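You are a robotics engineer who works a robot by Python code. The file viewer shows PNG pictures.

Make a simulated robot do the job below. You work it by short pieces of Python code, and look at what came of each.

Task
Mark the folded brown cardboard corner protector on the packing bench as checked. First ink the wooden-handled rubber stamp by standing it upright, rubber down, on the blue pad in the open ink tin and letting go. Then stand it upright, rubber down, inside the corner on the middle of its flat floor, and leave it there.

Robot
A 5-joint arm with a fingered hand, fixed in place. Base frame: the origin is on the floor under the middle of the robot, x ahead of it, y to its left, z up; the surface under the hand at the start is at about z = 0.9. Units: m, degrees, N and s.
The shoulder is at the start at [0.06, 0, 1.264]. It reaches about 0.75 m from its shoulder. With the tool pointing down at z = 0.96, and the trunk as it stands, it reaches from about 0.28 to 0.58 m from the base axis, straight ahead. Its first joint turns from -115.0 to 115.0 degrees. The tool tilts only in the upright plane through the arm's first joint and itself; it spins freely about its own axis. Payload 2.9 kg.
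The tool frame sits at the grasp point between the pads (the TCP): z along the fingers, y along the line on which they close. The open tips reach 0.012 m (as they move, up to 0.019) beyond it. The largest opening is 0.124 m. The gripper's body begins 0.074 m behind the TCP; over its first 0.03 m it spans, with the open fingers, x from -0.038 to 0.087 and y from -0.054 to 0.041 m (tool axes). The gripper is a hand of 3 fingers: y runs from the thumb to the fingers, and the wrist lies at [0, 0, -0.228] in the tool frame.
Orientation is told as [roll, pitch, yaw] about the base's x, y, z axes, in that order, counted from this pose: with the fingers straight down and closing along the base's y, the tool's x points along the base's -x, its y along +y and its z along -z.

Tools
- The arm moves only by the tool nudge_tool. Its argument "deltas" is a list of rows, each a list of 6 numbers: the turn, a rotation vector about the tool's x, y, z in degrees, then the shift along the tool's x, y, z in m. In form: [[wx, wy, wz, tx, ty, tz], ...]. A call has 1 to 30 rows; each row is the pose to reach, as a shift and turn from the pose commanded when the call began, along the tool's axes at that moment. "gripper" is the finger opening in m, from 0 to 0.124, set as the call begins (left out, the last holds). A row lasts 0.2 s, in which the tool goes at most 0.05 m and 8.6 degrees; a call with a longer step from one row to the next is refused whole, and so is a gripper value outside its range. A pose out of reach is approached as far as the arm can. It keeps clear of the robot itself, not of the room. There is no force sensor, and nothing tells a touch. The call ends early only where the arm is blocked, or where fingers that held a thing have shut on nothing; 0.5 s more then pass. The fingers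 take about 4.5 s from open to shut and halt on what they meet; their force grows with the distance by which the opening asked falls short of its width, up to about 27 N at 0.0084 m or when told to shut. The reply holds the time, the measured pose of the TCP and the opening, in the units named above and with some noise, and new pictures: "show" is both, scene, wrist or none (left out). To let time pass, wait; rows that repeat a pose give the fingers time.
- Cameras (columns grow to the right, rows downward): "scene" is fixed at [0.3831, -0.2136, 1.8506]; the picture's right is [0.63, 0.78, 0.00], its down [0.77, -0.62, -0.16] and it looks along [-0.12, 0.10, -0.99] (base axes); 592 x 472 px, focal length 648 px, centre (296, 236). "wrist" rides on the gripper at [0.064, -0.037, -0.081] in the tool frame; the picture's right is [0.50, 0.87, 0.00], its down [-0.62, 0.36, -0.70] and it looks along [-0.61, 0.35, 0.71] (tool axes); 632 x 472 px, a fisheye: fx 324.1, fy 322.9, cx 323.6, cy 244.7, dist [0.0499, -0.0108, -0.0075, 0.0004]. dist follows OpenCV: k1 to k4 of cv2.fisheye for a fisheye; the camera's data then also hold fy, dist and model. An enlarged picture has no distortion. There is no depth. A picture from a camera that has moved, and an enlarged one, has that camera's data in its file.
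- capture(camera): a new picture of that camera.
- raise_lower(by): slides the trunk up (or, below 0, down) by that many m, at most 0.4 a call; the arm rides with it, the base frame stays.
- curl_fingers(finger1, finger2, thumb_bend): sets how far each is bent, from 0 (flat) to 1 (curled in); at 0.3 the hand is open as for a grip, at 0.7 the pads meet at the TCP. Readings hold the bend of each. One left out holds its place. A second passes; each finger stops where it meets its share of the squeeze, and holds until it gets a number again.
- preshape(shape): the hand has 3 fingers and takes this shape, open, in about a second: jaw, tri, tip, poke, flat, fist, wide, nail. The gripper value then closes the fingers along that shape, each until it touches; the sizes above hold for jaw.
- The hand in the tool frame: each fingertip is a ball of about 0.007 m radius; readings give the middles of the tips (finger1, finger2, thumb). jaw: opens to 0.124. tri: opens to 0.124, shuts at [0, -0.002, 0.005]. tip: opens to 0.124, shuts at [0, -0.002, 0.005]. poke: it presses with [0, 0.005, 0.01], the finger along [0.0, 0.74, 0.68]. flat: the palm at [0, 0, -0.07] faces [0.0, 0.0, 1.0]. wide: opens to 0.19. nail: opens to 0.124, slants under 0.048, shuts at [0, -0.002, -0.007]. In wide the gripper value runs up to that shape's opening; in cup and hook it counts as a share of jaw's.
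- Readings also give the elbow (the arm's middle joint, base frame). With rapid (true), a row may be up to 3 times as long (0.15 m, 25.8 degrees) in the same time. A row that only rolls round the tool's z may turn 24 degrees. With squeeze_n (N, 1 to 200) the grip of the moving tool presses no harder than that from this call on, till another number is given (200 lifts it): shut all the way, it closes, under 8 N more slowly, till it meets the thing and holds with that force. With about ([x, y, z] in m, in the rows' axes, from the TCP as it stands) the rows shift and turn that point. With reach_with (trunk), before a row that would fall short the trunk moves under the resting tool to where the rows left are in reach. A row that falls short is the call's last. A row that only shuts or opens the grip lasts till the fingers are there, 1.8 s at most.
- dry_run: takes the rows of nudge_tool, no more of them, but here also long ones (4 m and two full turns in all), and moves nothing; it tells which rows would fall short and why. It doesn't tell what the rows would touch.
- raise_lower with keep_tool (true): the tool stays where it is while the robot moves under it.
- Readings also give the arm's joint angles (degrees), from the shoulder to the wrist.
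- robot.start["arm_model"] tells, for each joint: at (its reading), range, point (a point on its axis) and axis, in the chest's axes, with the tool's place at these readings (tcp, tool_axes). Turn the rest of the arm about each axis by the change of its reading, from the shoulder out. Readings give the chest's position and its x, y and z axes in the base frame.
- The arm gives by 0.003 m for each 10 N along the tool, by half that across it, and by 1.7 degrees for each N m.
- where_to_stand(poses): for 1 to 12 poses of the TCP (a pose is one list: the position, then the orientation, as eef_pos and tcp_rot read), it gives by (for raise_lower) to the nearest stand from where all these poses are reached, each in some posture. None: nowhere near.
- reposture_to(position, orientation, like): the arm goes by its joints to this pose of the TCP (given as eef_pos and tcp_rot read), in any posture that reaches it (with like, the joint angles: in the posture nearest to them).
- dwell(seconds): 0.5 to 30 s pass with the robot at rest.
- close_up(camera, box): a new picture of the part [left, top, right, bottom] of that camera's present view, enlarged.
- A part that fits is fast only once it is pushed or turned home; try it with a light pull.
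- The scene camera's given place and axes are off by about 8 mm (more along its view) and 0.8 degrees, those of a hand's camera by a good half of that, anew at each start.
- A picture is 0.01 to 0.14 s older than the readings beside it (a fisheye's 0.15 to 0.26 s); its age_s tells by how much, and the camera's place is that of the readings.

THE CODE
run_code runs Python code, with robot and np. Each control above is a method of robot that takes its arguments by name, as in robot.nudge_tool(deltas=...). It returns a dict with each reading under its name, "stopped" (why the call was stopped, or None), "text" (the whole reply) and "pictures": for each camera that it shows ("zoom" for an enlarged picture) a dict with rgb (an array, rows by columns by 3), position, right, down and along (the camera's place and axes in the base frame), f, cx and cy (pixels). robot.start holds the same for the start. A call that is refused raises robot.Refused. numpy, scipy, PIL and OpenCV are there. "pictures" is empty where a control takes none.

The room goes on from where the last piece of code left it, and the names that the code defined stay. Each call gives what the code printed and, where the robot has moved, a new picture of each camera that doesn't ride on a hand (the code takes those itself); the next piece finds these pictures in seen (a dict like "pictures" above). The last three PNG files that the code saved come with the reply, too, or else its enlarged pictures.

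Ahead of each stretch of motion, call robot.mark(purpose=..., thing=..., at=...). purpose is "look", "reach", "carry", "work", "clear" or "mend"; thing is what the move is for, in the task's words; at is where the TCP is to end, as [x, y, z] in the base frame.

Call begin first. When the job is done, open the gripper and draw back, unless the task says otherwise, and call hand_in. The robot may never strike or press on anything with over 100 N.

Request:
begin()

```text
The code runs in /workdir/runs/start0.
clock: 0.0
eef_pos: [0.1772, -0.2671, 1.172]
tcp_rot: [0.0, 0.0, -0.1]
grip_width: 0.1238
shape: jaw
bend: [0.3, 0.3, 0.3]
fingertips: [[0.0592, 0.0338, 0.0055], [-0.0586, 0.0341, 0.0055], [0.0007, -0.0686, 0.0048]]
joint angles: [66.2, 15.3, 0.0, 120.0, 0.0, 44.7, -156.2]
elbow: [0.1049, -0.0989, 1.5374]
trunk travel left (down, up): [-0.805, 0.185]
chest position: [-0.0004, 0.0001, 1.2628]
chest axes: [[1.0, 0.0002, 0.0004], [-0.0002, 1.0, -0.0001], [-0.0004, 0.0001, 1.0]]
at 0 s; pictures: scene
```

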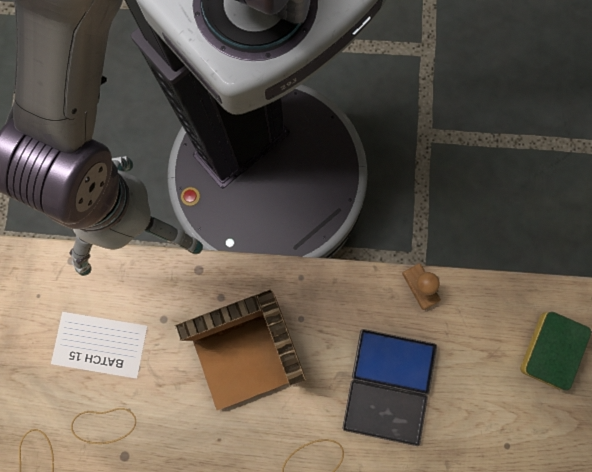

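```python
print(robot.start.keys())
print(robot.start['text'])
print(robot.start['arm_model'])
p=robot.start['pictures']['scene']
print({k:v for k,v in p.items() if k!='rgb'})
from PIL import Image
def save(p,name):
    Image.fromarray(p['rgb']).save(name)
Z={}
for n,b in dict(stamp=[382,250,462,330],corner=[160,275,320,425],tin=[325,315,455,455]).items():
    r=robot.close_up(camera='scene',box=b)
    Z[n]=r['pictures']['zoom']
    print(n,{k:v for k,v in Z[n].items() if k!='rgb'},Z[n]['rgb'].shape)
    save(Z[n],n+'.png')
```

```text
dict_keys(['stopped', 'text', 'clock', 'eef_pos', 'tcp_rot', 'grip_width', 'shape', 'bend', 'fingertips', 'joint angles', 'elbow', 'trunk travel left (down, up)', 'chest position', 'chest axes', 'pictures', 'arm_model'])
clock: 0.0
eef_pos: [0.1772, -0.2671, 1.172]
tcp_rot: [0.0, 0.0, -0.1]
grip_width: 0.1238
shape: jaw
bend: [0.3, 0.3, 0.3]
fingertips: [[0.0592, 0.0338, 0.0055], [-0.0586, 0.0341, 0.0055], [0.0007, -0.0686, 0.0048]]
joint angles: [66.2, 15.3, 0.0, 120.0, 0.0, 44.7, -156.2]
elbow: [0.1049, -0.0989, 1.5374]
trunk travel left (down, up): [-0.805, 0.185]
chest position: [-0.0004, 0.0001, 1.2628]
chest axes: [[1.0, 0.0002, 0.0004], [-0.0002, 1.0, -0.0001], [-0.0004, 0.0001, 1.0]]
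{'at': [66.21, 15.27, 0.0, 120.01, 0.0, 44.71, -156.22], 'range': [[-112.0, 112.0], [-18.0, 155.0], [0.0, 0.0], [2.0, 147.0], [0.0, 0.0], [-115.0, 115.0], [-172.0, 172.0]], 'point': [[0.0605, -0.0001, -0.0999], [0.0605, -0.0001, 0.0001], [0.0699, -0.0214, 0.0851], [0.1047, -0.1, 0.2748], [0.1347, -0.1681, 0.2465], [0.1783, -0.2671, 0.1372], [0.1782, -0.2671, 0.0672]], 'axis': [[-0.0004, 0.0001, -1.0], [0.915, 0.4034, -0.0003], [0.0, 0.0, 0.0], [0.915, 0.4034, -0.0003], [0.0, 0.0, 0.0], [0.915, 0.4034, -0.0003], [-0.0004, 0.0001, -1.0]], 'slides': [False, False, False, False, False, False, False], 'tcp': [0.1782, -0.2671, -0.091], 'tool_axes': [[-1.0, -0.0001, 0.0004], [-0.0001, 1.0, 0.0001], [-0.0004, 0.0001, -1.0]]}
{'position': array([ 0.3831, -0.2136,  1.8506]), 'right': array([0.6319, 0.7751, 0.    ]), 'down': array([ 0.7652, -0.6238, -0.1591]), 'along': array([-0.1233,  0.1005, -0.9873]), 'f': 648.4, 'cx': 296.0, 'cy': 236.0, 'age_s': 0.126}
stamp {'position': array([ 0.3831, -0.2136,  1.8506]), 'right': array([0.6319, 0.7751, 0.    ]), 'down': array([ 0.7652, -0.6238, -0.1591]), 'along': array([-0.1233,  0.1005, -0.9873]), 'f': 3825.6, 'cx': -447.4, 'cy': -82.6, 'age_s': 0.126} (472, 592, 3)
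corner {'position': array([ 0.3831, -0.2136,  1.8506]), 'right': array([0.6319, 0.7751, 0.    ]), 'down': array([ 0.7652, -0.6238, -0.1591]), 'along': array([-0.1233,  0.1005, -0.9873]), 'f': 2040.3, 'cx': 472.2, 'cy': -122.7, 'age_s': 0.126} (472, 592, 3)
tin {'position': array([ 0.3831, -0.2136,  1.8506]), 'right': array([0.6319, 0.7751, 0.    ]), 'down': array([ 0.7652, -0.6238, -0.1591]), 'along': array([-0.1233,  0.1005, -0.9873]), 'f': 2186.1, 'cx': -20.9, 'cy': -266.3, 'age_s': 0.126} (472, 592, 3)
at 0 s; pictures: stamp.png, corner.png, tin.png
```

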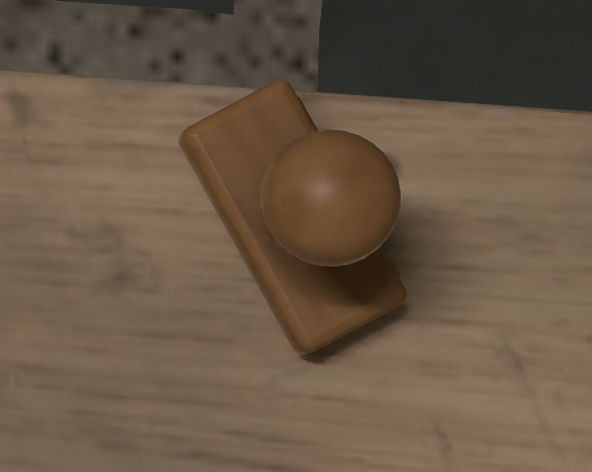

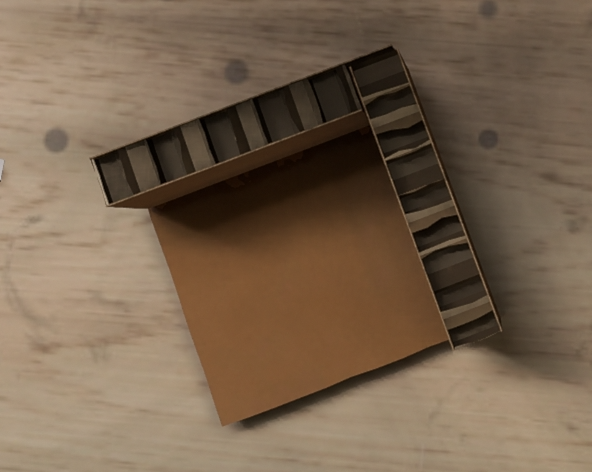

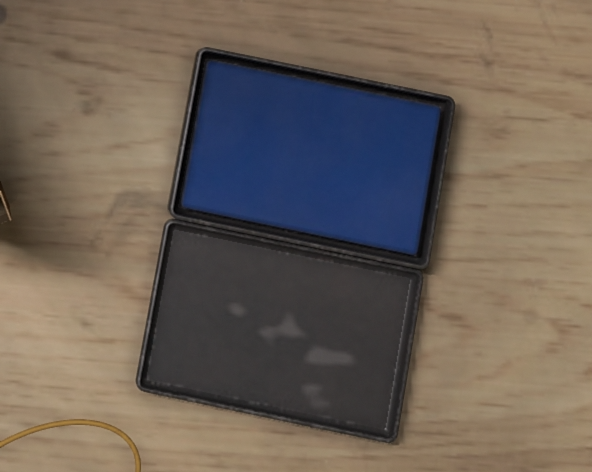

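```python
def ray(p,u,v):
    d=p['along']+p['right']*(u-p['cx'])/p['f']+p['down']*(v-p['cy'])/p.get('fy',p['f'])
    return d/np.linalg.norm(d)
def hit(p,u,v,z):
    d=ray(p,u,v); return p['position']+d*(z-p['position'][2])/d[2]
np.set_printoptions(precision=4,suppress=True)
for n,pts in dict(stamp=[(180,137,.92),(285,78,.92),(408,297,.92),(305,355,.92),(331,197,.96)],
  corner=[(222,425,.92),(150,209,.92),(447,341,.92),(91,158,1.0),(108,206,1.0),(394,46,1.0),(501,331,1.0),(454,349,1.0),(364,110,1.0)],
  tin=[(207,60,.91),(441,107,.91),(417,254,.91),(182,207,.91)]).items():
    for u,v,z in pts: print(n,u,v,hit(Z[n],u,v,z))
r=robot.capture(camera='wrist'); w0=r['pictures']['wrist']; save(w0,'w0.png')
print({k:v for k,v in w0.items() if k!='rgb'})
```

```text
stamp 180 137 [ 0.4058 -0.0345  0.92  ]
stamp 285 78 [ 0.411  -0.0051  0.92  ]
stamp 408 297 [ 0.4702 -0.017   0.92  ]
stamp 305 355 [ 0.465  -0.0455  0.92  ]
stamp 331 197 [ 0.4377 -0.024   0.96  ]
corner 222 425 [ 0.3873 -0.36    0.92  ]
corner 150 209 [ 0.2925 -0.3269  0.92  ]
corner 447 341 [ 0.422  -0.2598  0.92  ]
corner 91 158 [ 0.2684 -0.3233  1.    ]
corner 108 206 [ 0.2884 -0.3298  1.    ]
corner 394 46 [ 0.3115 -0.1973  1.    ]
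corner 501 331 [ 0.4295 -0.2363  1.    ]
corner 454 349 [ 0.4229 -0.2557  1.    ]
corner 364 110 [ 0.3243 -0.2235  1.    ]
tin 207 60 [ 0.4359 -0.1316  0.91  ]
tin 441 107 [ 0.5137 -0.0673  0.91  ]
tin 417 254 [ 0.5532 -0.1152  0.91  ]
tin 182 207 [ 0.4761 -0.1792  0.91  ]
{'position': array([ 0.1125, -0.3048,  1.2553]), 'right': array([-0.4991,  0.8666, -0.0004]), 'down': array([0.6166, 0.3555, 0.7024]), 'along': array([ 0.6088,  0.3503, -0.7118]), 'f': 324.1, 'cx': 323.6, 'cy': 244.7, 'fy': 322.9, 'dist': array([ 0.0499, -0.0108, -0.0075,  0.0004]), 'model': 'fisheye', 'age_s': 0.197}
at 0 s; pictures: w0.png
```

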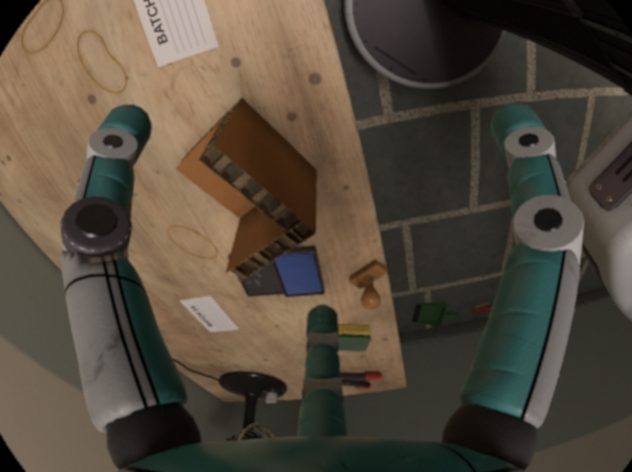

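```python
W={}
for n,b in dict(stamp=[330,245,410,325],corner=[165,90,335,290],tin=[235,230,335,310]).items():
    r=robot.close_up(camera='wrist',box=b)
    W[n]=r['pictures']['zoom']
    print(n,{k:v for k,v in W[n].items() if k!='rgb'},W[n]['rgb'].shape)
    save(W[n],'w'+n+'.png')
```

```text
stamp {'position': array([ 0.1125, -0.3048,  1.2553]), 'right': array([-0.4991,  0.8666, -0.0004]), 'down': array([0.6166, 0.3555, 0.7024]), 'along': array([ 0.6088,  0.3503, -0.7118]), 'f': 2357.6, 'cx': -33.9, 'cy': 9.8, 'age_s': 0.197} (632, 632, 3)
corner {'position': array([ 0.1125, -0.3048,  1.2553]), 'right': array([-0.4991,  0.8666, -0.0004]), 'down': array([0.6166, 0.3555, 0.7024]), 'along': array([ 0.6088,  0.3503, -0.7118]), 'f': 893.0, 'cx': 552.6, 'cy': 496.5, 'age_s': 0.197} (632, 632, 3)
tin {'position': array([ 0.1125, -0.3048,  1.2553]), 'right': array([-0.4991,  0.8666, -0.0004]), 'down': array([0.6166, 0.3555, 0.7024]), 'along': array([ 0.6088,  0.3503, -0.7118]), 'f': 1984.0, 'cx': 560.9, 'cy': 154.5, 'age_s': 0.197} (632, 632, 3)
at 0 s; pictures: wstamp.png, wcorner.png, wtin.png
```

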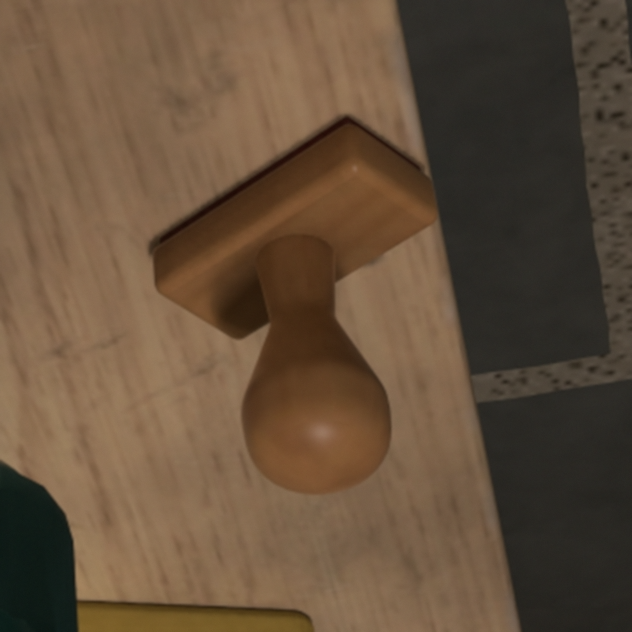

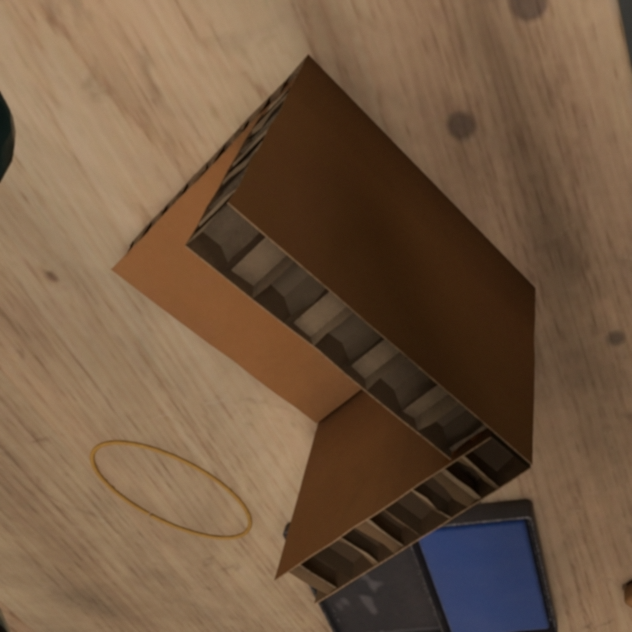

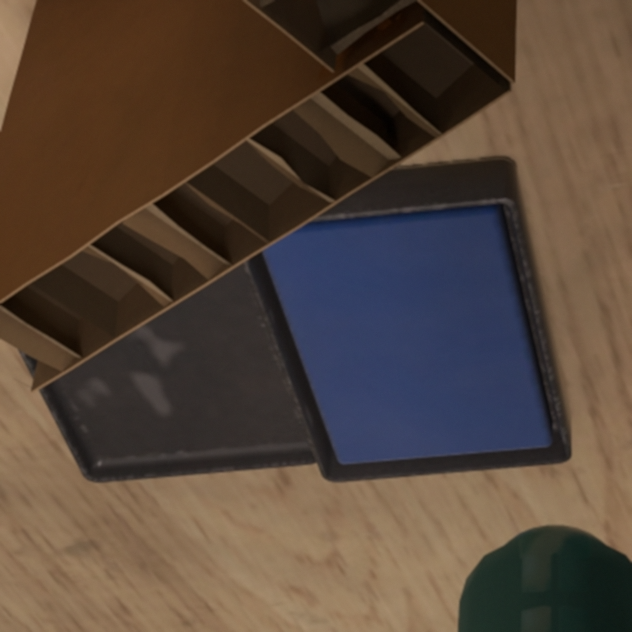

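```python
def tri(obs):
    A=np.zeros((3,3));b=np.zeros(3)
    for p,u,v in obs:
        d=ray(p,u,v);M=np.eye(3)-np.outer(d,d);A+=M;b+=M@p['position']
    X=np.linalg.solve(A,b)
    e=[ (np.eye(3)-np.outer(ray(p,u,v),ray(p,u,v)))@(X-p['position']) for p,u,v in obs]
    return X,np.array([np.linalg.norm(x) for x in e])
def proj(p,X):
    d=np.array(X)-p['position'];z=d@p['along']
    return np.array([p['cx']+p['f']*(d@p['right'])/z,p['cy']+p['f']*(d@p['down'])/z])
M={'knob':('stamp',(331,197),(316,420)),
'st_a':('stamp',(192,135),(355,168)),
'st_b':('stamp',(285,80),(436,218)),
'st_c':('stamp',(406,298),(241,337)),
'st_d':('stamp',(309,345),(158,288)),
'floor_out':('corner',(222,425),(113,269)),
'floor_r':('corner',(447,341),(319,423)),
'A_out':('corner',(91,158),(229,203)),
'A_in':('corner',(108,206),(188,246)),
'C_out':('corner',(394,46),(530,465)),
'B_out':('corner',(501,331),(317,601)),
'B_in':('corner',(454,349),(277,577)),
'C_in':('corner',(364,110),(452,459)),
'spot1':('corner',(236,71),(461,125)),
'spot2':('corner',(488,139),(616,338)),
'pad_a':('tin',(207,60),(503,207)),
'pad_b':('tin',(441,107),(552,446)),
'pad_c':('tin',(417,254),(341,463)),
'tin_a':('tin',(201,49),(510,202)),
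}
for k,(n,a,b) in M.items():
    print(k,*tri([(Z[n],*a),(W[n],*b)]))
```

```text
knob [ 0.4397 -0.0253  0.9536] [0.003 0.003]
st_a [ 0.409  -0.0314  0.9069] [0.0025 0.0025]
st_b [ 0.4135 -0.0049  0.9069] [0.0029 0.0029]
st_c [ 0.473  -0.0172  0.9059] [0.0031 0.0031]
st_d [ 0.467  -0.0441  0.9059] [0.0039 0.0039]
floor_out [ 0.3872 -0.3665  0.9041] [0.004 0.004]
floor_r [ 0.4227 -0.2613  0.9084] [0.001 0.001]
A_out [ 0.269  -0.3246  1.0037] [0.0017 0.0017]
A_in [ 0.2889 -0.3313  1.0044] [0.002 0.002]
C_out [ 0.3126 -0.1983  1.009 ] [0.001 0.001]
B_out [ 0.4296 -0.2385  1.0091] [0.0025 0.0025]
B_in [ 0.4231 -0.2582  1.0086] [0.003 0.003]
C_in [ 0.3252 -0.2245  1.0082] [0.0011 0.0011]
spot1 [ 0.2634 -0.2614  0.8792] [0.0009 0.0009]
spot2 [ 0.3472 -0.164   0.8601] [0.0285 0.0285]
pad_a [ 0.4372 -0.1328  0.9027] [0.002 0.002]
pad_b [ 0.5165 -0.0703  0.9036] [0.0044 0.0044]
pad_c [ 0.5563 -0.1189  0.9023] [0.0048 0.0048]
tin_a [ 0.4322 -0.1326  0.9051] [0.0028 0.0028]
at 0 s; pictures: none, as the robot has not moved
```

```python
import cv2,time
def tiles(cam,boxes):
    out=[]
    for b in boxes:
        try: out.append(robot.close_up(camera=cam,box=[int(x) for x in b])['pictures']['zoom'])
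        except robot.Refused as e: print(b,e)
    return out
t=time.time()
ST=tiles('scene',[[x,y,x+160,y+128] for x in (0,144,288,432) for y in (228,344)])
WT0=tiles('wrist',[[x,y,x+150,y+150] for x in (20,150,280) for y in (0,130,260)])
print(time.time()-t)
F0=tiles('wrist',[[80,90,170,180],[480,90,570,180],[280,290,370,380]])
SH=tiles('scene',[[55,140,215,285]])
save(SH[0],'sh.png')
Image.fromarray(np.hstack([f['rgb'] for f in F0])).save('f0.png')
s=robot.start
from scipy.spatial.transform import Rotation as Rot
def Rtool(rpy): return Rot.from_euler('xyz',rpy,degrees=True).as_matrix()@np.diag([-1,1,-1.])
R=Rtool(s['tcp_rot'])
for tip in s['fingertips']:
    X=np.array(s['eef_pos'])+R@np.array(tip)
    print(X,proj(SH[0],X),[proj(f,X) for f in F0])
print([f['f'] for f in F0])
print(R.T@(w0['position']-np.array(s['eef_pos'])))
```

```text
11.648849964141846
[ 0.1181 -0.2332  1.1665] [274.0768  68.1538] [array([2161.587 ,  394.6653]), array([159.7118, 396.1141]), array([ 1655.8726, -1056.8985])]
[ 0.2359 -0.2331  1.1665] [490.0162 337.9447] [array([1313.4407, 1192.3682]), array([-676.7262, 1182.805 ]), array([313.6605, 205.4855])]
[ 0.1764 -0.3357  1.1672] [128.953 394.457] [array([457.1628, 390.0868]), array([-1521.1835,   391.5988]), array([-1041.4201, -1064.1442])]
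[1318.4, 1300.2, 2086.4]
[ 0.0646 -0.0378 -0.0833]
at 0 s; pictures: sh.png, f0.png
```

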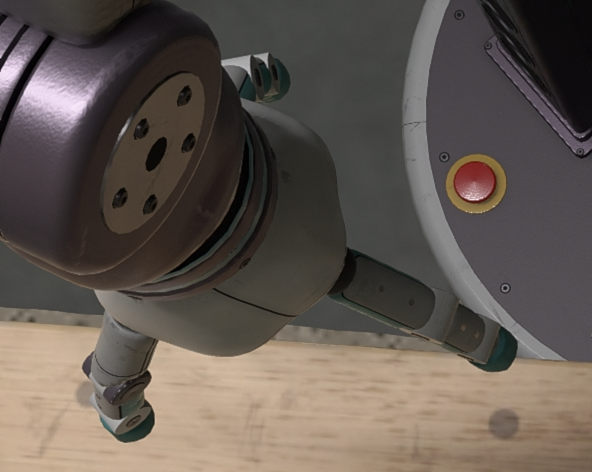

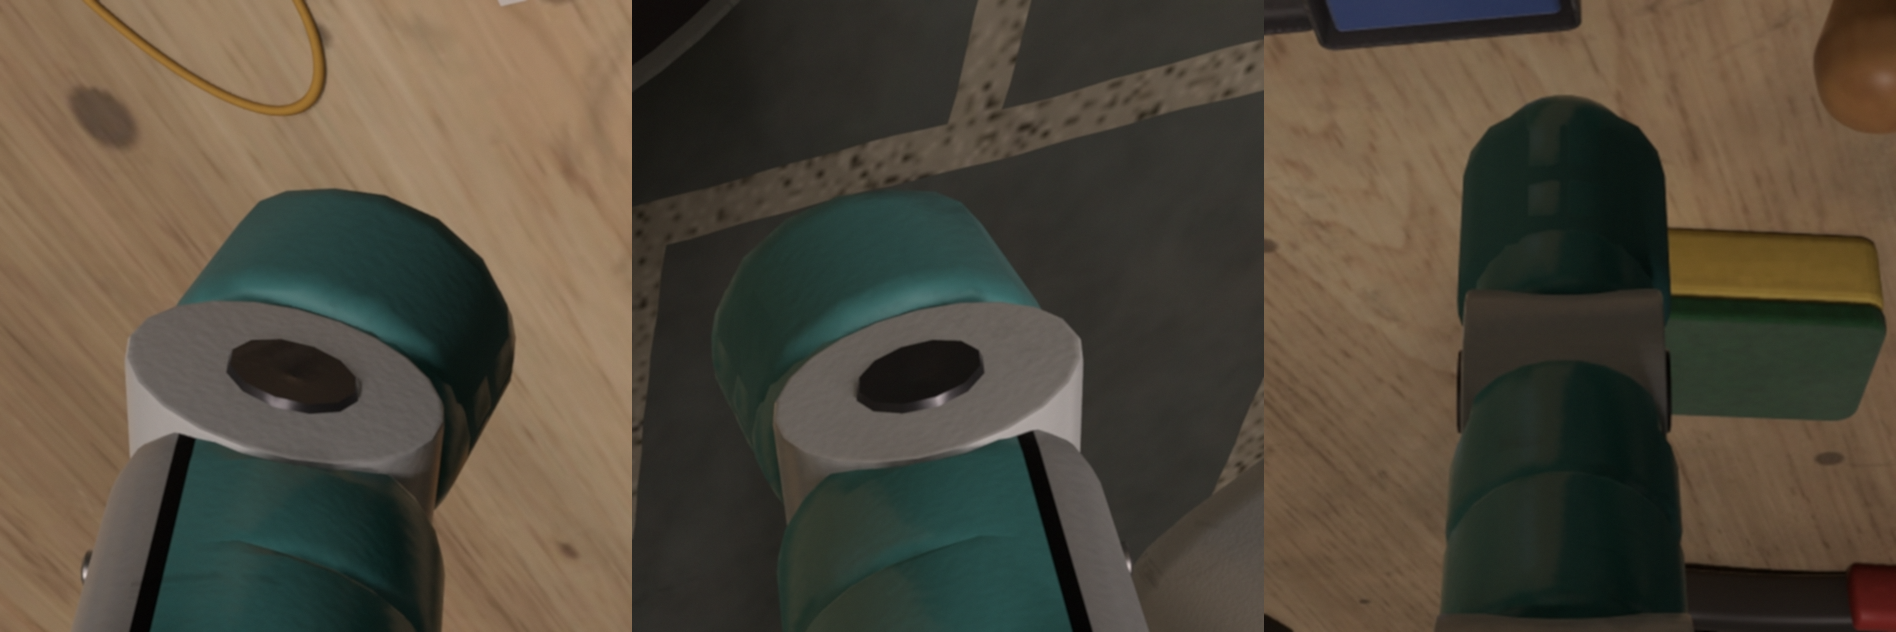

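```python
cmd={'p':np.array([0.1777,-0.2671,1.1722]),'yaw':0.0}
def mj(s): return 10*s**3-15*s**4+6*s**5
def ease(s): return 0.5-0.5*np.cos(np.pi*s)
def rows_for(P,Y):
    R=Rtool([0,0,cmd['yaw']])
    return [[0,0,float(-(y-cmd['yaw']))]+[float(x) for x in R.T@(np.array(p)-cmd['p'])] for p,y in zip(P,Y)]
def line(to,yaw,n):
    S=[ease((i+1)/n) for i in range(n)]
    return [cmd['p']+(np.array(to)-cmd['p'])*s for s in S],[cmd['yaw']+(yaw-cmd['yaw'])*s for s in S]
LOG=[]
def go(P,Y,**kw):
    r=robot.nudge_tool(deltas=rows_for(P,Y),**kw)
    cmd['p']=np.array(P[-1],float);cmd['yaw']=float(Y[-1])
    LOG.append((cmd['p'].copy(),cmd['yaw'],r))
    print(r['text']);print('stopped',r['stopped'],'cmd',cmd)
    return r
P,Y=line([0.44,-0.025,1.025],-27,13)
d=robot.dry_run(deltas=rows_for(P,Y));print(d['text'])
print(robot.where_to_stand(poses=[[0.44,-0.025,0.955,0,0,-27],[0.497,-0.125,0.97,0,0,23],[0.497,-0.125,1.11,0,0,23],[0.357,-0.294,1.11,0,0,-34],[0.357,-0.294,0.97,0,0,-34]])['text'])
```

```text
every row is in reach
fingertips at the last pose, as now bent (base frame): [[0.403, 0.032, 1.021], [0.508, -0.021, 1.021], [0.409, -0.086, 1.021]]
by: 0.0
at 0 s; pictures: scene
```

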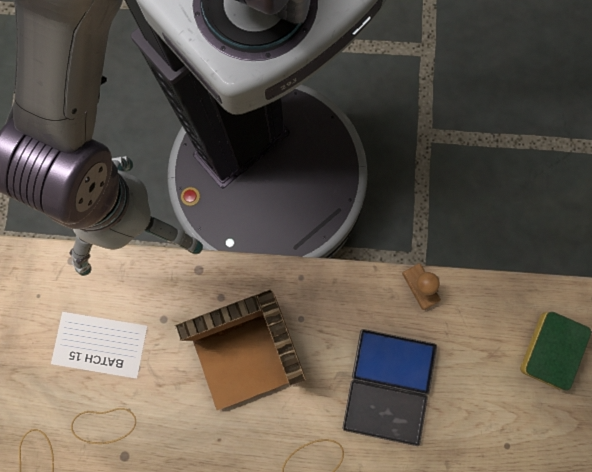

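```python
robot.mark(purpose='reach',thing='wooden-handled rubber stamp',at=[0.44,-0.025,1.025])
r1=go(P,Y,gripper=0.06,show='wrist')
w1=robot.capture(camera='wrist')['pictures']['wrist'];save(w1,'w1.png')
print({k:v for k,v in w1.items() if k!='rgb'})
```

```text
clock: 3.8
eef_pos: [0.4409, -0.026, 1.0255]
tcp_rot: [-0.1, 0.0, -26.9]
grip_width: 0.0596
shape: jaw
bend: [0.51, 0.51, 0.51]
fingertips: [[0.0318, 0.0188, 0.0052], [-0.0314, 0.0182, 0.0058], [0.0006, -0.0369, 0.0048]]
joint angles: [3.9, 48.4, 0.0, 102.2, 0.0, 29.6, -67.0]
elbow: [0.301, -0.0163, 1.4319]
joints allow a turn about the tool's z of: [240.0, -100.0]
trunk travel left (down, up): [-0.805, 0.185]
chest position: [0.001, 0.0005, 1.2638]
chest axes: [[1.0, 0.0, -0.0009], [0.0, 1.0, -0.0009], [0.0009, 0.0009, 1.0]]
stopped None cmd {'p': array([ 0.44 , -0.025,  1.025]), 'yaw': -27.0}
{'position': array([ 0.3666, -0.0295,  1.1055]), 'right': array([-0.054 ,  0.9985, -0.0006]), 'down': array([0.7141, 0.039 , 0.699 ]), 'along': array([ 0.698 ,  0.0374, -0.7151]), 'f': 324.1, 'cx': 323.6, 'cy': 244.7, 'fy': 322.9, 'dist': array([ 0.0499, -0.0108, -0.0075,  0.0004]), 'model': 'fisheye', 'age_s': 0.177}
at 4 s; pictures: scene, w1.png
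```

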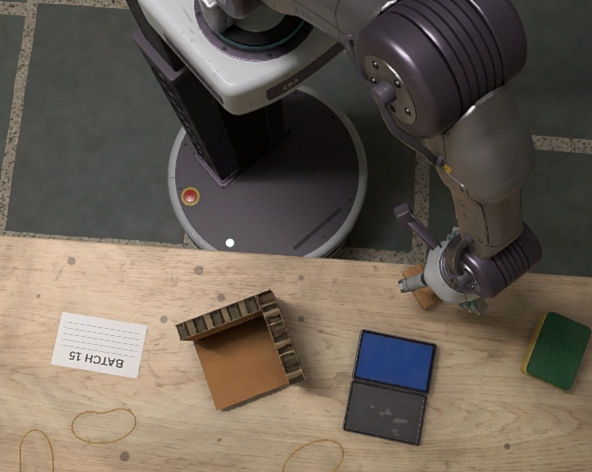

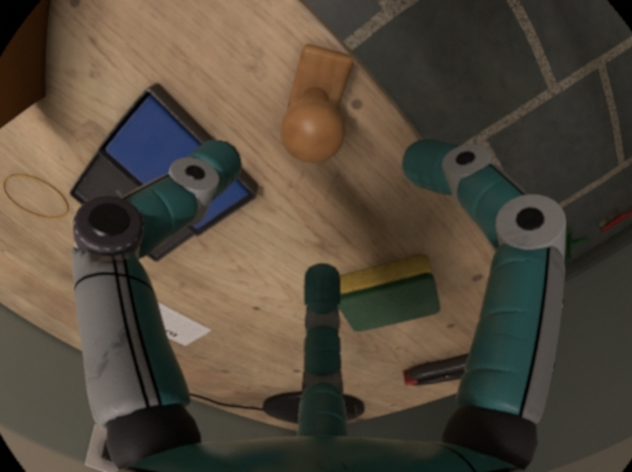

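```python
W1={}
for n,b in dict(stamp=[250,35,385,170],tin=[65,75,265,275]).items():
    W1[n]=robot.close_up(camera='wrist',box=b)['pictures']['zoom']
    save(W1[n],'w1'+n+'.png')
WT1=tiles('wrist',[[x,y,x+150,y+150] for x in (20,150,280) for y in (0,130,260)])
SH1=tiles('scene',[[380,195,520,325]])[0];save(SH1,'sh1.png')
def fray(p,u,v):
    K=np.array([[p['f'],0,p['cx']],[0,p['fy'],p['cy']],[0,0,1]])
    x,y=cv2.fisheye.undistortPoints(np.array([[[u,v]]],float),K,p['dist'])[0,0]
    d=p['along']+x*p['right']+y*p['down'];return d/np.linalg.norm(d)
R1=Rtool(r1['tcp_rot']);ct=np.array([0.064,-0.037,-0.081])
for w,Rr,pts in ((w0,R,[(95,219),(113,141),(150,440)]),(w1,R1,[(106,218),(193,172),(150,440)])):
    for u,v in pts:
        d=Rr.T@fray(w,u,v)
        print((u,v),[ct+d*(x0-ct[0])/d[0] for x0 in (0.008,0.011)])
for n in W1: print(W1[n]['position'],W1[n]['along'])
```

```text
(95, 219) [array([ 0.008 , -0.0602, -0.0359]), array([ 0.011 , -0.0589, -0.0383])]
(113, 141) [array([ 0.008 , -0.0703, -0.0088]), array([ 0.011 , -0.0685, -0.0127])]
(150, 440) [array([ 0.008 , -0.0353, -0.0737]), array([ 0.011 , -0.0354, -0.0741])]
(106, 218) [array([ 0.008 , -0.0583, -0.0341]), array([ 0.011 , -0.0572, -0.0366])]
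(193, 172) [array([ 0.008 , -0.0459, -0.0074]), array([ 0.011 , -0.0454, -0.0113])]
(150, 440) [array([ 0.008 , -0.0353, -0.0735]), array([ 0.011 , -0.0354, -0.0739])]
[ 0.3666 -0.0295  1.1055] [ 0.698   0.0374 -0.7151]
[ 0.3666 -0.0295  1.1055] [ 0.698   0.0374 -0.7151]
at 4 s; pictures: w1stamp.png, w1tin.png, sh1.png
```

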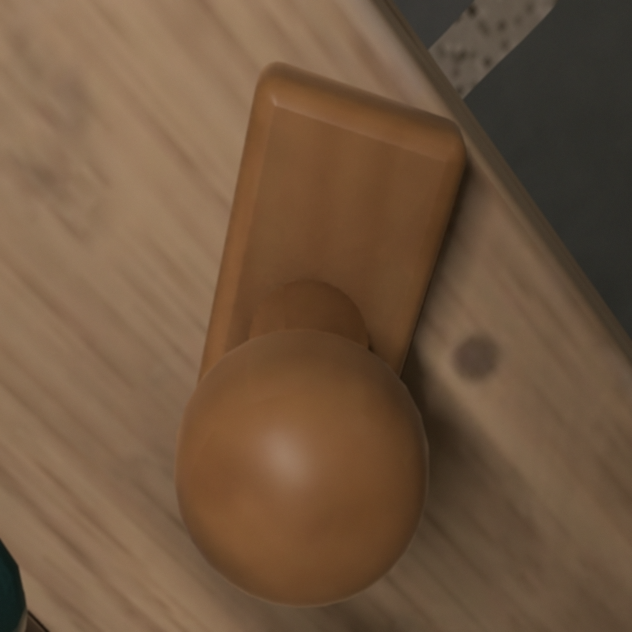

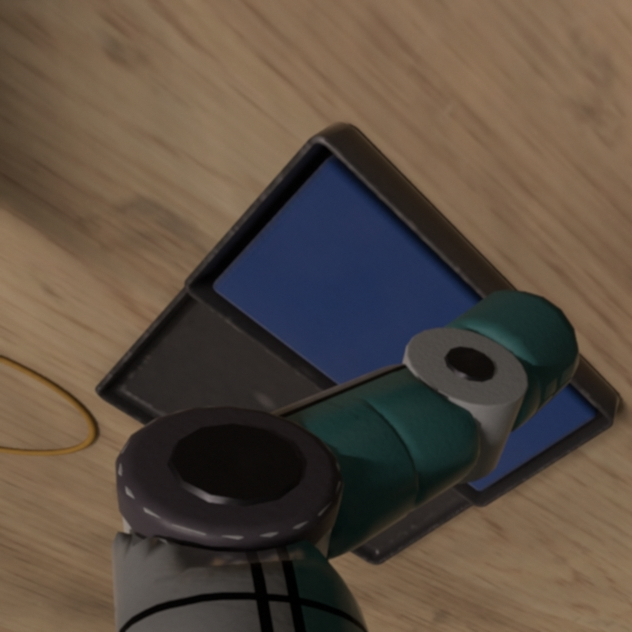

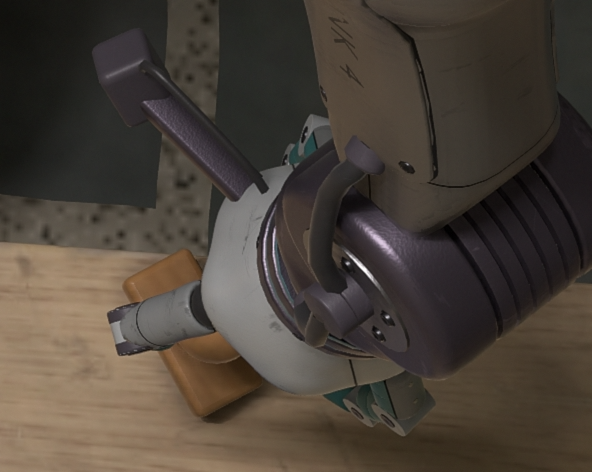

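```python
RES=0.0005;X0,Y0,NX,NY=0.12,-0.56,1300,1500
def ortho(T,z):
    gx,gy=np.meshgrid(X0+RES*np.arange(NX),Y0+RES*np.arange(NY),indexing='ij')
    G=np.stack([gx,gy,np.full_like(gx,z)],-1)
    out=np.zeros((NX,NY,3),np.uint8);best=np.zeros((NX,NY))
    for p in T:
        d=G-p['position'];zz=d@p['along']
        u=p['cx']+p['f']*(d@p['right'])/zz;v=p['cy']+p['f']*(d@p['down'])/zz
        h,w=p['rgb'].shape[:2]
        m=np.minimum(np.minimum(u,w-1-u),np.minimum(v,h-1-v));m[zz<=0]=0
        im=cv2.remap(p['rgb'],(u-.5).astype(np.float32),(v-.5).astype(np.float32),cv2.INTER_LINEAR)
        s=m>best;out[s]=im[s];best[s]=m[s]
    return out
ZT=0.884
OS,O0,O1=ortho(ST,ZT),ortho(WT0,ZT),ortho(WT1,ZT)
Image.fromarray(np.hstack([OS,O0,O1])).resize((2250,650)).save('ortho.png')
```

```text
at 4 s; pictures: none, as the robot has not moved
```

View /workdir/runs/start0/ortho.png

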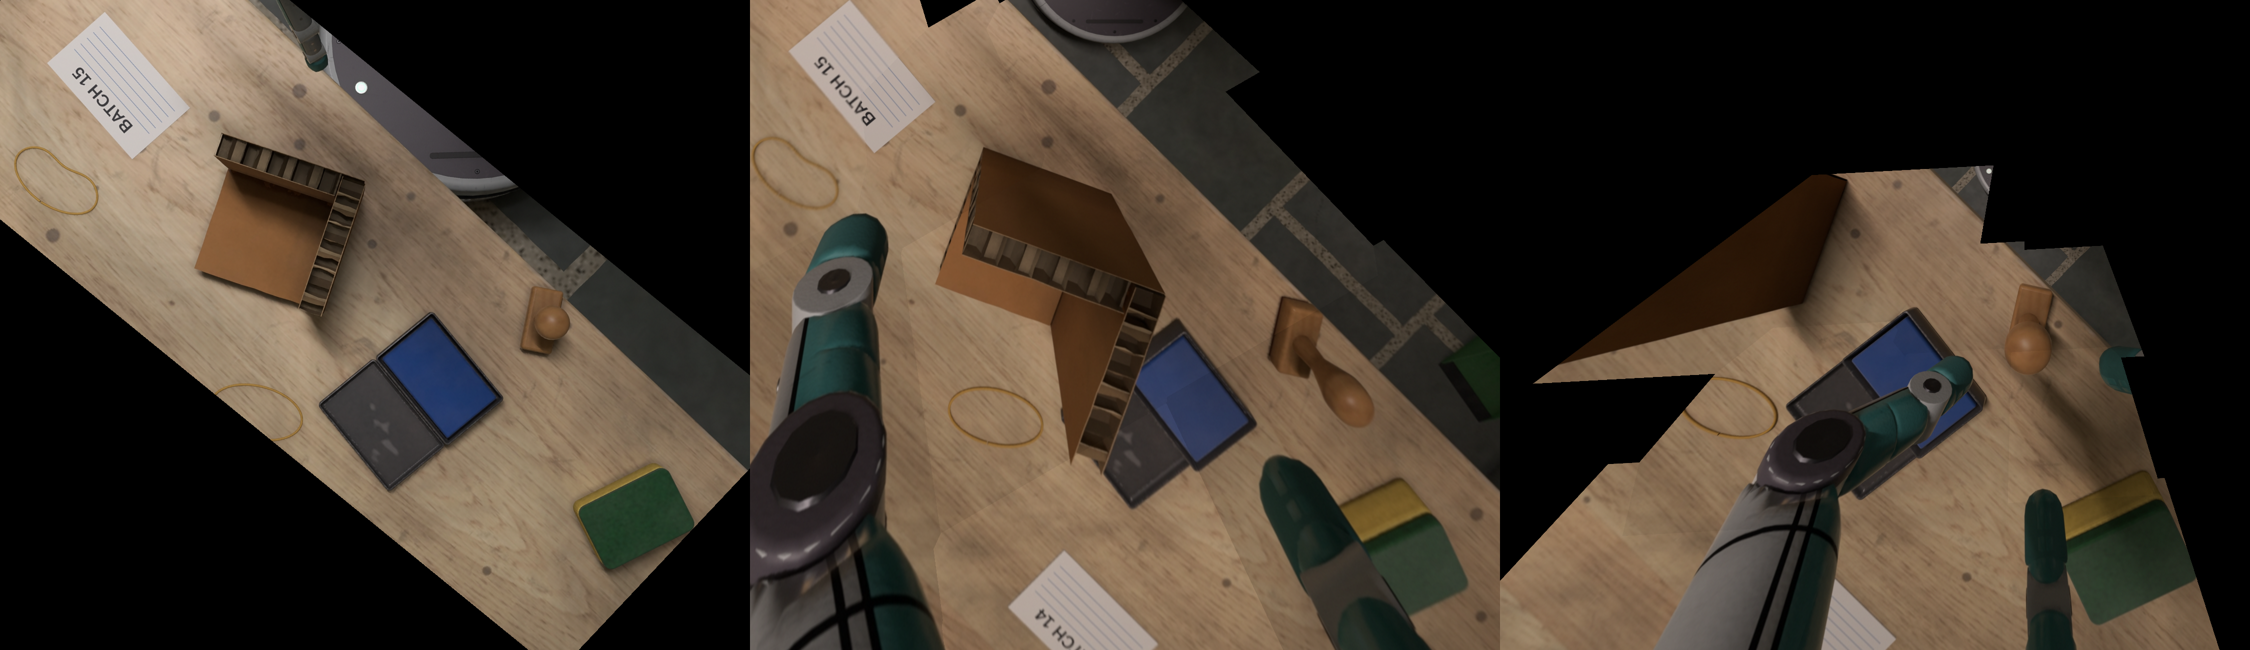

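```python
from scipy.optimize import least_squares
def prep(O):
    g=np.log(O.astype(np.float32).mean(-1)+5)
    hp=cv2.GaussianBlur(g,(0,0),1.5)-cv2.GaussianBlur(g,(0,0),8)
    r_,g_,b_=[cv2.GaussianBlur(O[...,i].astype(np.float32),(0,0),1.5)+1 for i in range(3)]
    m=(r_>70)&(b_/r_>0.48)&(r_>g_)
    return hp,m
def match(OA,OB,hw=36,sr=44,step=30,th=0.6):
    a,ma=prep(OA);b,mb=prep(OB);out=[]
    for i in range(hw+sr,NX-hw-sr,step):
        for j in range(hw+sr,NY-hw-sr,step):
            if ma[i-hw-6:i+hw+7,j-hw-6:j+hw+7].mean()<0.995 or not mb[i,j]: continue
            c=cv2.matchTemplate(b[i-hw-sr:i+hw+sr+1,j-hw-sr:j+hw+sr+1],a[i-hw:i+hw+1,j-hw:j+hw+1],cv2.TM_CCOEFF_NORMED)
            k,l=np.unravel_index(c.argmax(),c.shape)
            if c[k,l]<th or min(k,l)==0 or max(k,l)==2*sr: continue
            i2,j2=i+k-sr,j+l-sr
            if mb[i2-hw:i2+hw+1,j2-hw:j2+hw+1].mean()<0.995: continue
            dk=0.5*(c[k-1,l]-c[k+1,l])/(c[k-1,l]-2*c[k,l]+c[k+1,l]);dl=0.5*(c[k,l-1]-c[k,l+1])/(c[k,l-1]-2*c[k,l]+c[k,l+1])
            out.append([X0+RES*i,Y0+RES*j,X0+RES*(i2+dk),Y0+RES*(j2+dl),c[k,l]])
    return np.array(out)
MT={('s',0):match(OS,O0),('s',1):match(OS,O1),(0,1):match(O0,O1)}
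for k,v in MT.items(): print(k,len(v),np.median(v[:,2:4]-v[:,:2],0))
V={'s':ST[0],0:WT0[0],1:WT1[0]}
CP={0:(np.array([0.1777,-0.2671,1.1722]),0.0),1:(np.array([0.44,-0.025,1.025]),-27.0)}
def Rc(p): return np.stack([p['right'],p['down'],p['along']],1)
for k in CP: print(Rtool([0,0,CP[k][1]]).T@(V[k]['position']-CP[k][0]),'\n',Rtool([0,0,CP[k][1]]).T@Rc(V[k]))
def poses(x):
    out={'s':(V['s']['position']+x[0:3],Rot.from_rotvec(x[3:6]).as_matrix())}
    for n,k in enumerate([k for k in V if k!='s']):
        C=Rc(V[k]);e=x[13+6*n:19+6*n]
        out[k]=(V[k]['position']+C@x[6:9]+e[:3],Rot.from_rotvec(C@x[9:12]+e[3:]).as_matrix())
    return out
def onplane(k,xy,ps,z):
    d=np.c_[xy,np.full(len(xy),ZT)]-V[k]['position'];d=d@ps[k][1].T
    return (ps[k][0]+d*((z-ps[k][0][2])/d[:,2:3]))[:,:2]
def res(x):
    ps=poses(x);r=[]
    for (a,b),m in MT.items():
        if len(m): r.append(((onplane(a,m[:,:2],ps,ZT+x[12])-onplane(b,m[:,2:4],ps,ZT+x[12]))/0.0005).ravel())
    r=np.concatenate(r); r=np.sign(r)*np.sqrt(np.log1p(r**2))
    sg=np.r_[[.006,.006,.012],[.01]*3,[.003]*3,[.006]*3,.05,([.0006]*3+[.0015]*3)*(len(V)-1)]
    return np.r_[r,x/sg]
sol=least_squares(res,np.zeros(13+6*(len(V)-1)),x_scale=0.001);xs=sol.x
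sd=np.sqrt(np.diag(np.linalg.inv(sol.jac.T@sol.jac)))
print(xs,sd,np.median(np.abs(sol.fun)))
def fix(p,k):
    ps=poses(xs)[k];q=dict(p);q['position']=ps[0]
    for a in('right','down','along'): q[a]=ps[1]@V[k][a]
    return q
for k,(n,a,b) in M.items():
    print(k,*tri([(fix(Z[n],'s'),*a),(fix(W[n],0),*b)]))
print(tri([(fix(Z['stamp'],'s'),331,197),(fix(W['stamp'],0),316,420),(fix(W1['stamp'],1),302,468)]))
```

```text
('s', 0) 240 [-0.0021 -0.0067]
('s', 1) 108 [ 0.0023 -0.0169]
(0, 1) 118 [-0.0069 -0.0112]
[ 0.0652 -0.0377 -0.0831] 
 [[ 0.4991 -0.6166 -0.6088]
 [ 0.8666  0.3555  0.3503]
 [ 0.0004 -0.7024  0.7118]]
[ 0.0634 -0.0373 -0.0805] 
 [[ 0.5014 -0.6186 -0.6049]
 [ 0.8652  0.3589  0.3502]
 [ 0.0006 -0.699   0.7151]]
[ 0.0012 -0.0014  0.0008 -0.0038  0.0118 -0.0207  0.0007 -0.0008 -0.0007
 -0.0018  0.0056 -0.0022  0.0137 -0.     -0.0001 -0.0007 -0.0001  0.0006
  0.0009  0.      0.0001  0.0007 -0.     -0.0006 -0.0006] [0.0027 0.0026 0.0037 0.0019 0.0022 0.0033 0.0025 0.0027 0.0026 0.0011
 0.0024 0.0025 0.0031 0.0006 0.0006 0.0005 0.0011 0.0011 0.0011 0.0006
 0.0006 0.0005 0.0011 0.0011 0.0011] 0.32061282427753257
knob [ 0.4323 -0.0298  0.9587] [0. 0.]
st_a [ 0.4013 -0.0361  0.9136] [0. 0.]
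st_b [ 0.4061 -0.0096  0.9131] [0.0002 0.0002]
st_c [ 0.4646 -0.0225  0.9124] [0.0005 0.0005]
st_d [ 0.4583 -0.0491  0.9128] [0.0005 0.0005]
floor_out [ 0.3744 -0.3651  0.9187] [0.0002 0.0002]
floor_r [ 0.4107 -0.2632  0.9202] [0.0024 0.0024]
A_out [ 0.2594 -0.3235  1.0167] [0.0001 0.0001]
A_in [ 0.2789 -0.3302  1.0165] [0.0002 0.0002]
C_out [ 0.3044 -0.2006  1.0166] [0. 0.]
B_out [ 0.4193 -0.2407  1.0158] [0.0006 0.0006]
B_in [ 0.4126 -0.26    1.0156] [0.0003 0.0003]
C_in [ 0.3163 -0.2265  1.0163] [0.0002 0.0002]
spot1 [ 0.2542 -0.2624  0.8981] [0.0001 0.0001]
spot2 [ 0.337  -0.1684  0.8747] [0.0293 0.0293]
pad_a [ 0.4272 -0.1369  0.9117] [0.0009 0.0009]
pad_b [ 0.5066 -0.0755  0.9108] [0.0002 0.0002]
pad_c [ 0.545  -0.1238  0.9101] [0. 0.]
tin_a [ 0.4223 -0.1367  0.914 ] [0.0001 0.0001]
(array([ 0.4322, -0.0297,  0.9586]), array([0.0001, 0.0002, 0.0002]))
at 4 s; pictures: none, as the robot has not moved
```

```python
F1=tiles('wrist',[[160,120,250,210],[395,115,500,220],[280,250,370,340]])
def circ(im,p,X,rad,col=(255,255,0)):
    d=np.array(X)-p['position'];L=np.linalg.norm(d);d/=L
    a=np.cross(d,[1,0.3,0.1]);a/=np.linalg.norm(a);b=np.cross(d,a)
    rr=rad*L/np.sqrt(L*L-rad*rad)
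    pts=np.array([proj(p,X+rr*(a*np.cos(t)+b*np.sin(t))) for t in np.linspace(0,2*np.pi,60)])
    cv2.polylines(im,[np.round(pts).astype(np.int32)],True,col,1)
ims=[]
Rk=Rtool([0,0,-27])
tips=[0.0367*np.array([np.cos(a),np.sin(a),0])+[0,0,0.0052] for a in np.radians([30,150,270])]
for f in F1:
    im=f['rgb'].copy();q=fix(f,1)
    for t in tips: circ(im,q,CP[1][0]+Rk@t,0.007)
    ims.append(im)
Image.fromarray(np.hstack(ims)).save('f1.png')
K=np.array([0.4322,-0.0297,0.9586])
ims=[]
for p,k in((W['stamp'],0),(W1['stamp'],1)):
    im=p['rgb'].copy();circ(im,fix(p,k),K,0.0155);ims.append(im)
Image.fromarray(np.hstack(ims)).save('knob.png')
im=SH[0]['rgb'].copy()
for a in np.radians([30,150,270]):
    circ(im,fix(SH[0],'s'),CP[0][0]+Rtool([0,0,0])@(0.0685*np.array([np.cos(a),np.sin(a),0])+[0,0,0.0052]),0.007)
Image.fromarray(im).resize((1184,944)).save('sh.png')
```

```text
at 4 s; pictures: f1.png, knob.png, sh.png
```

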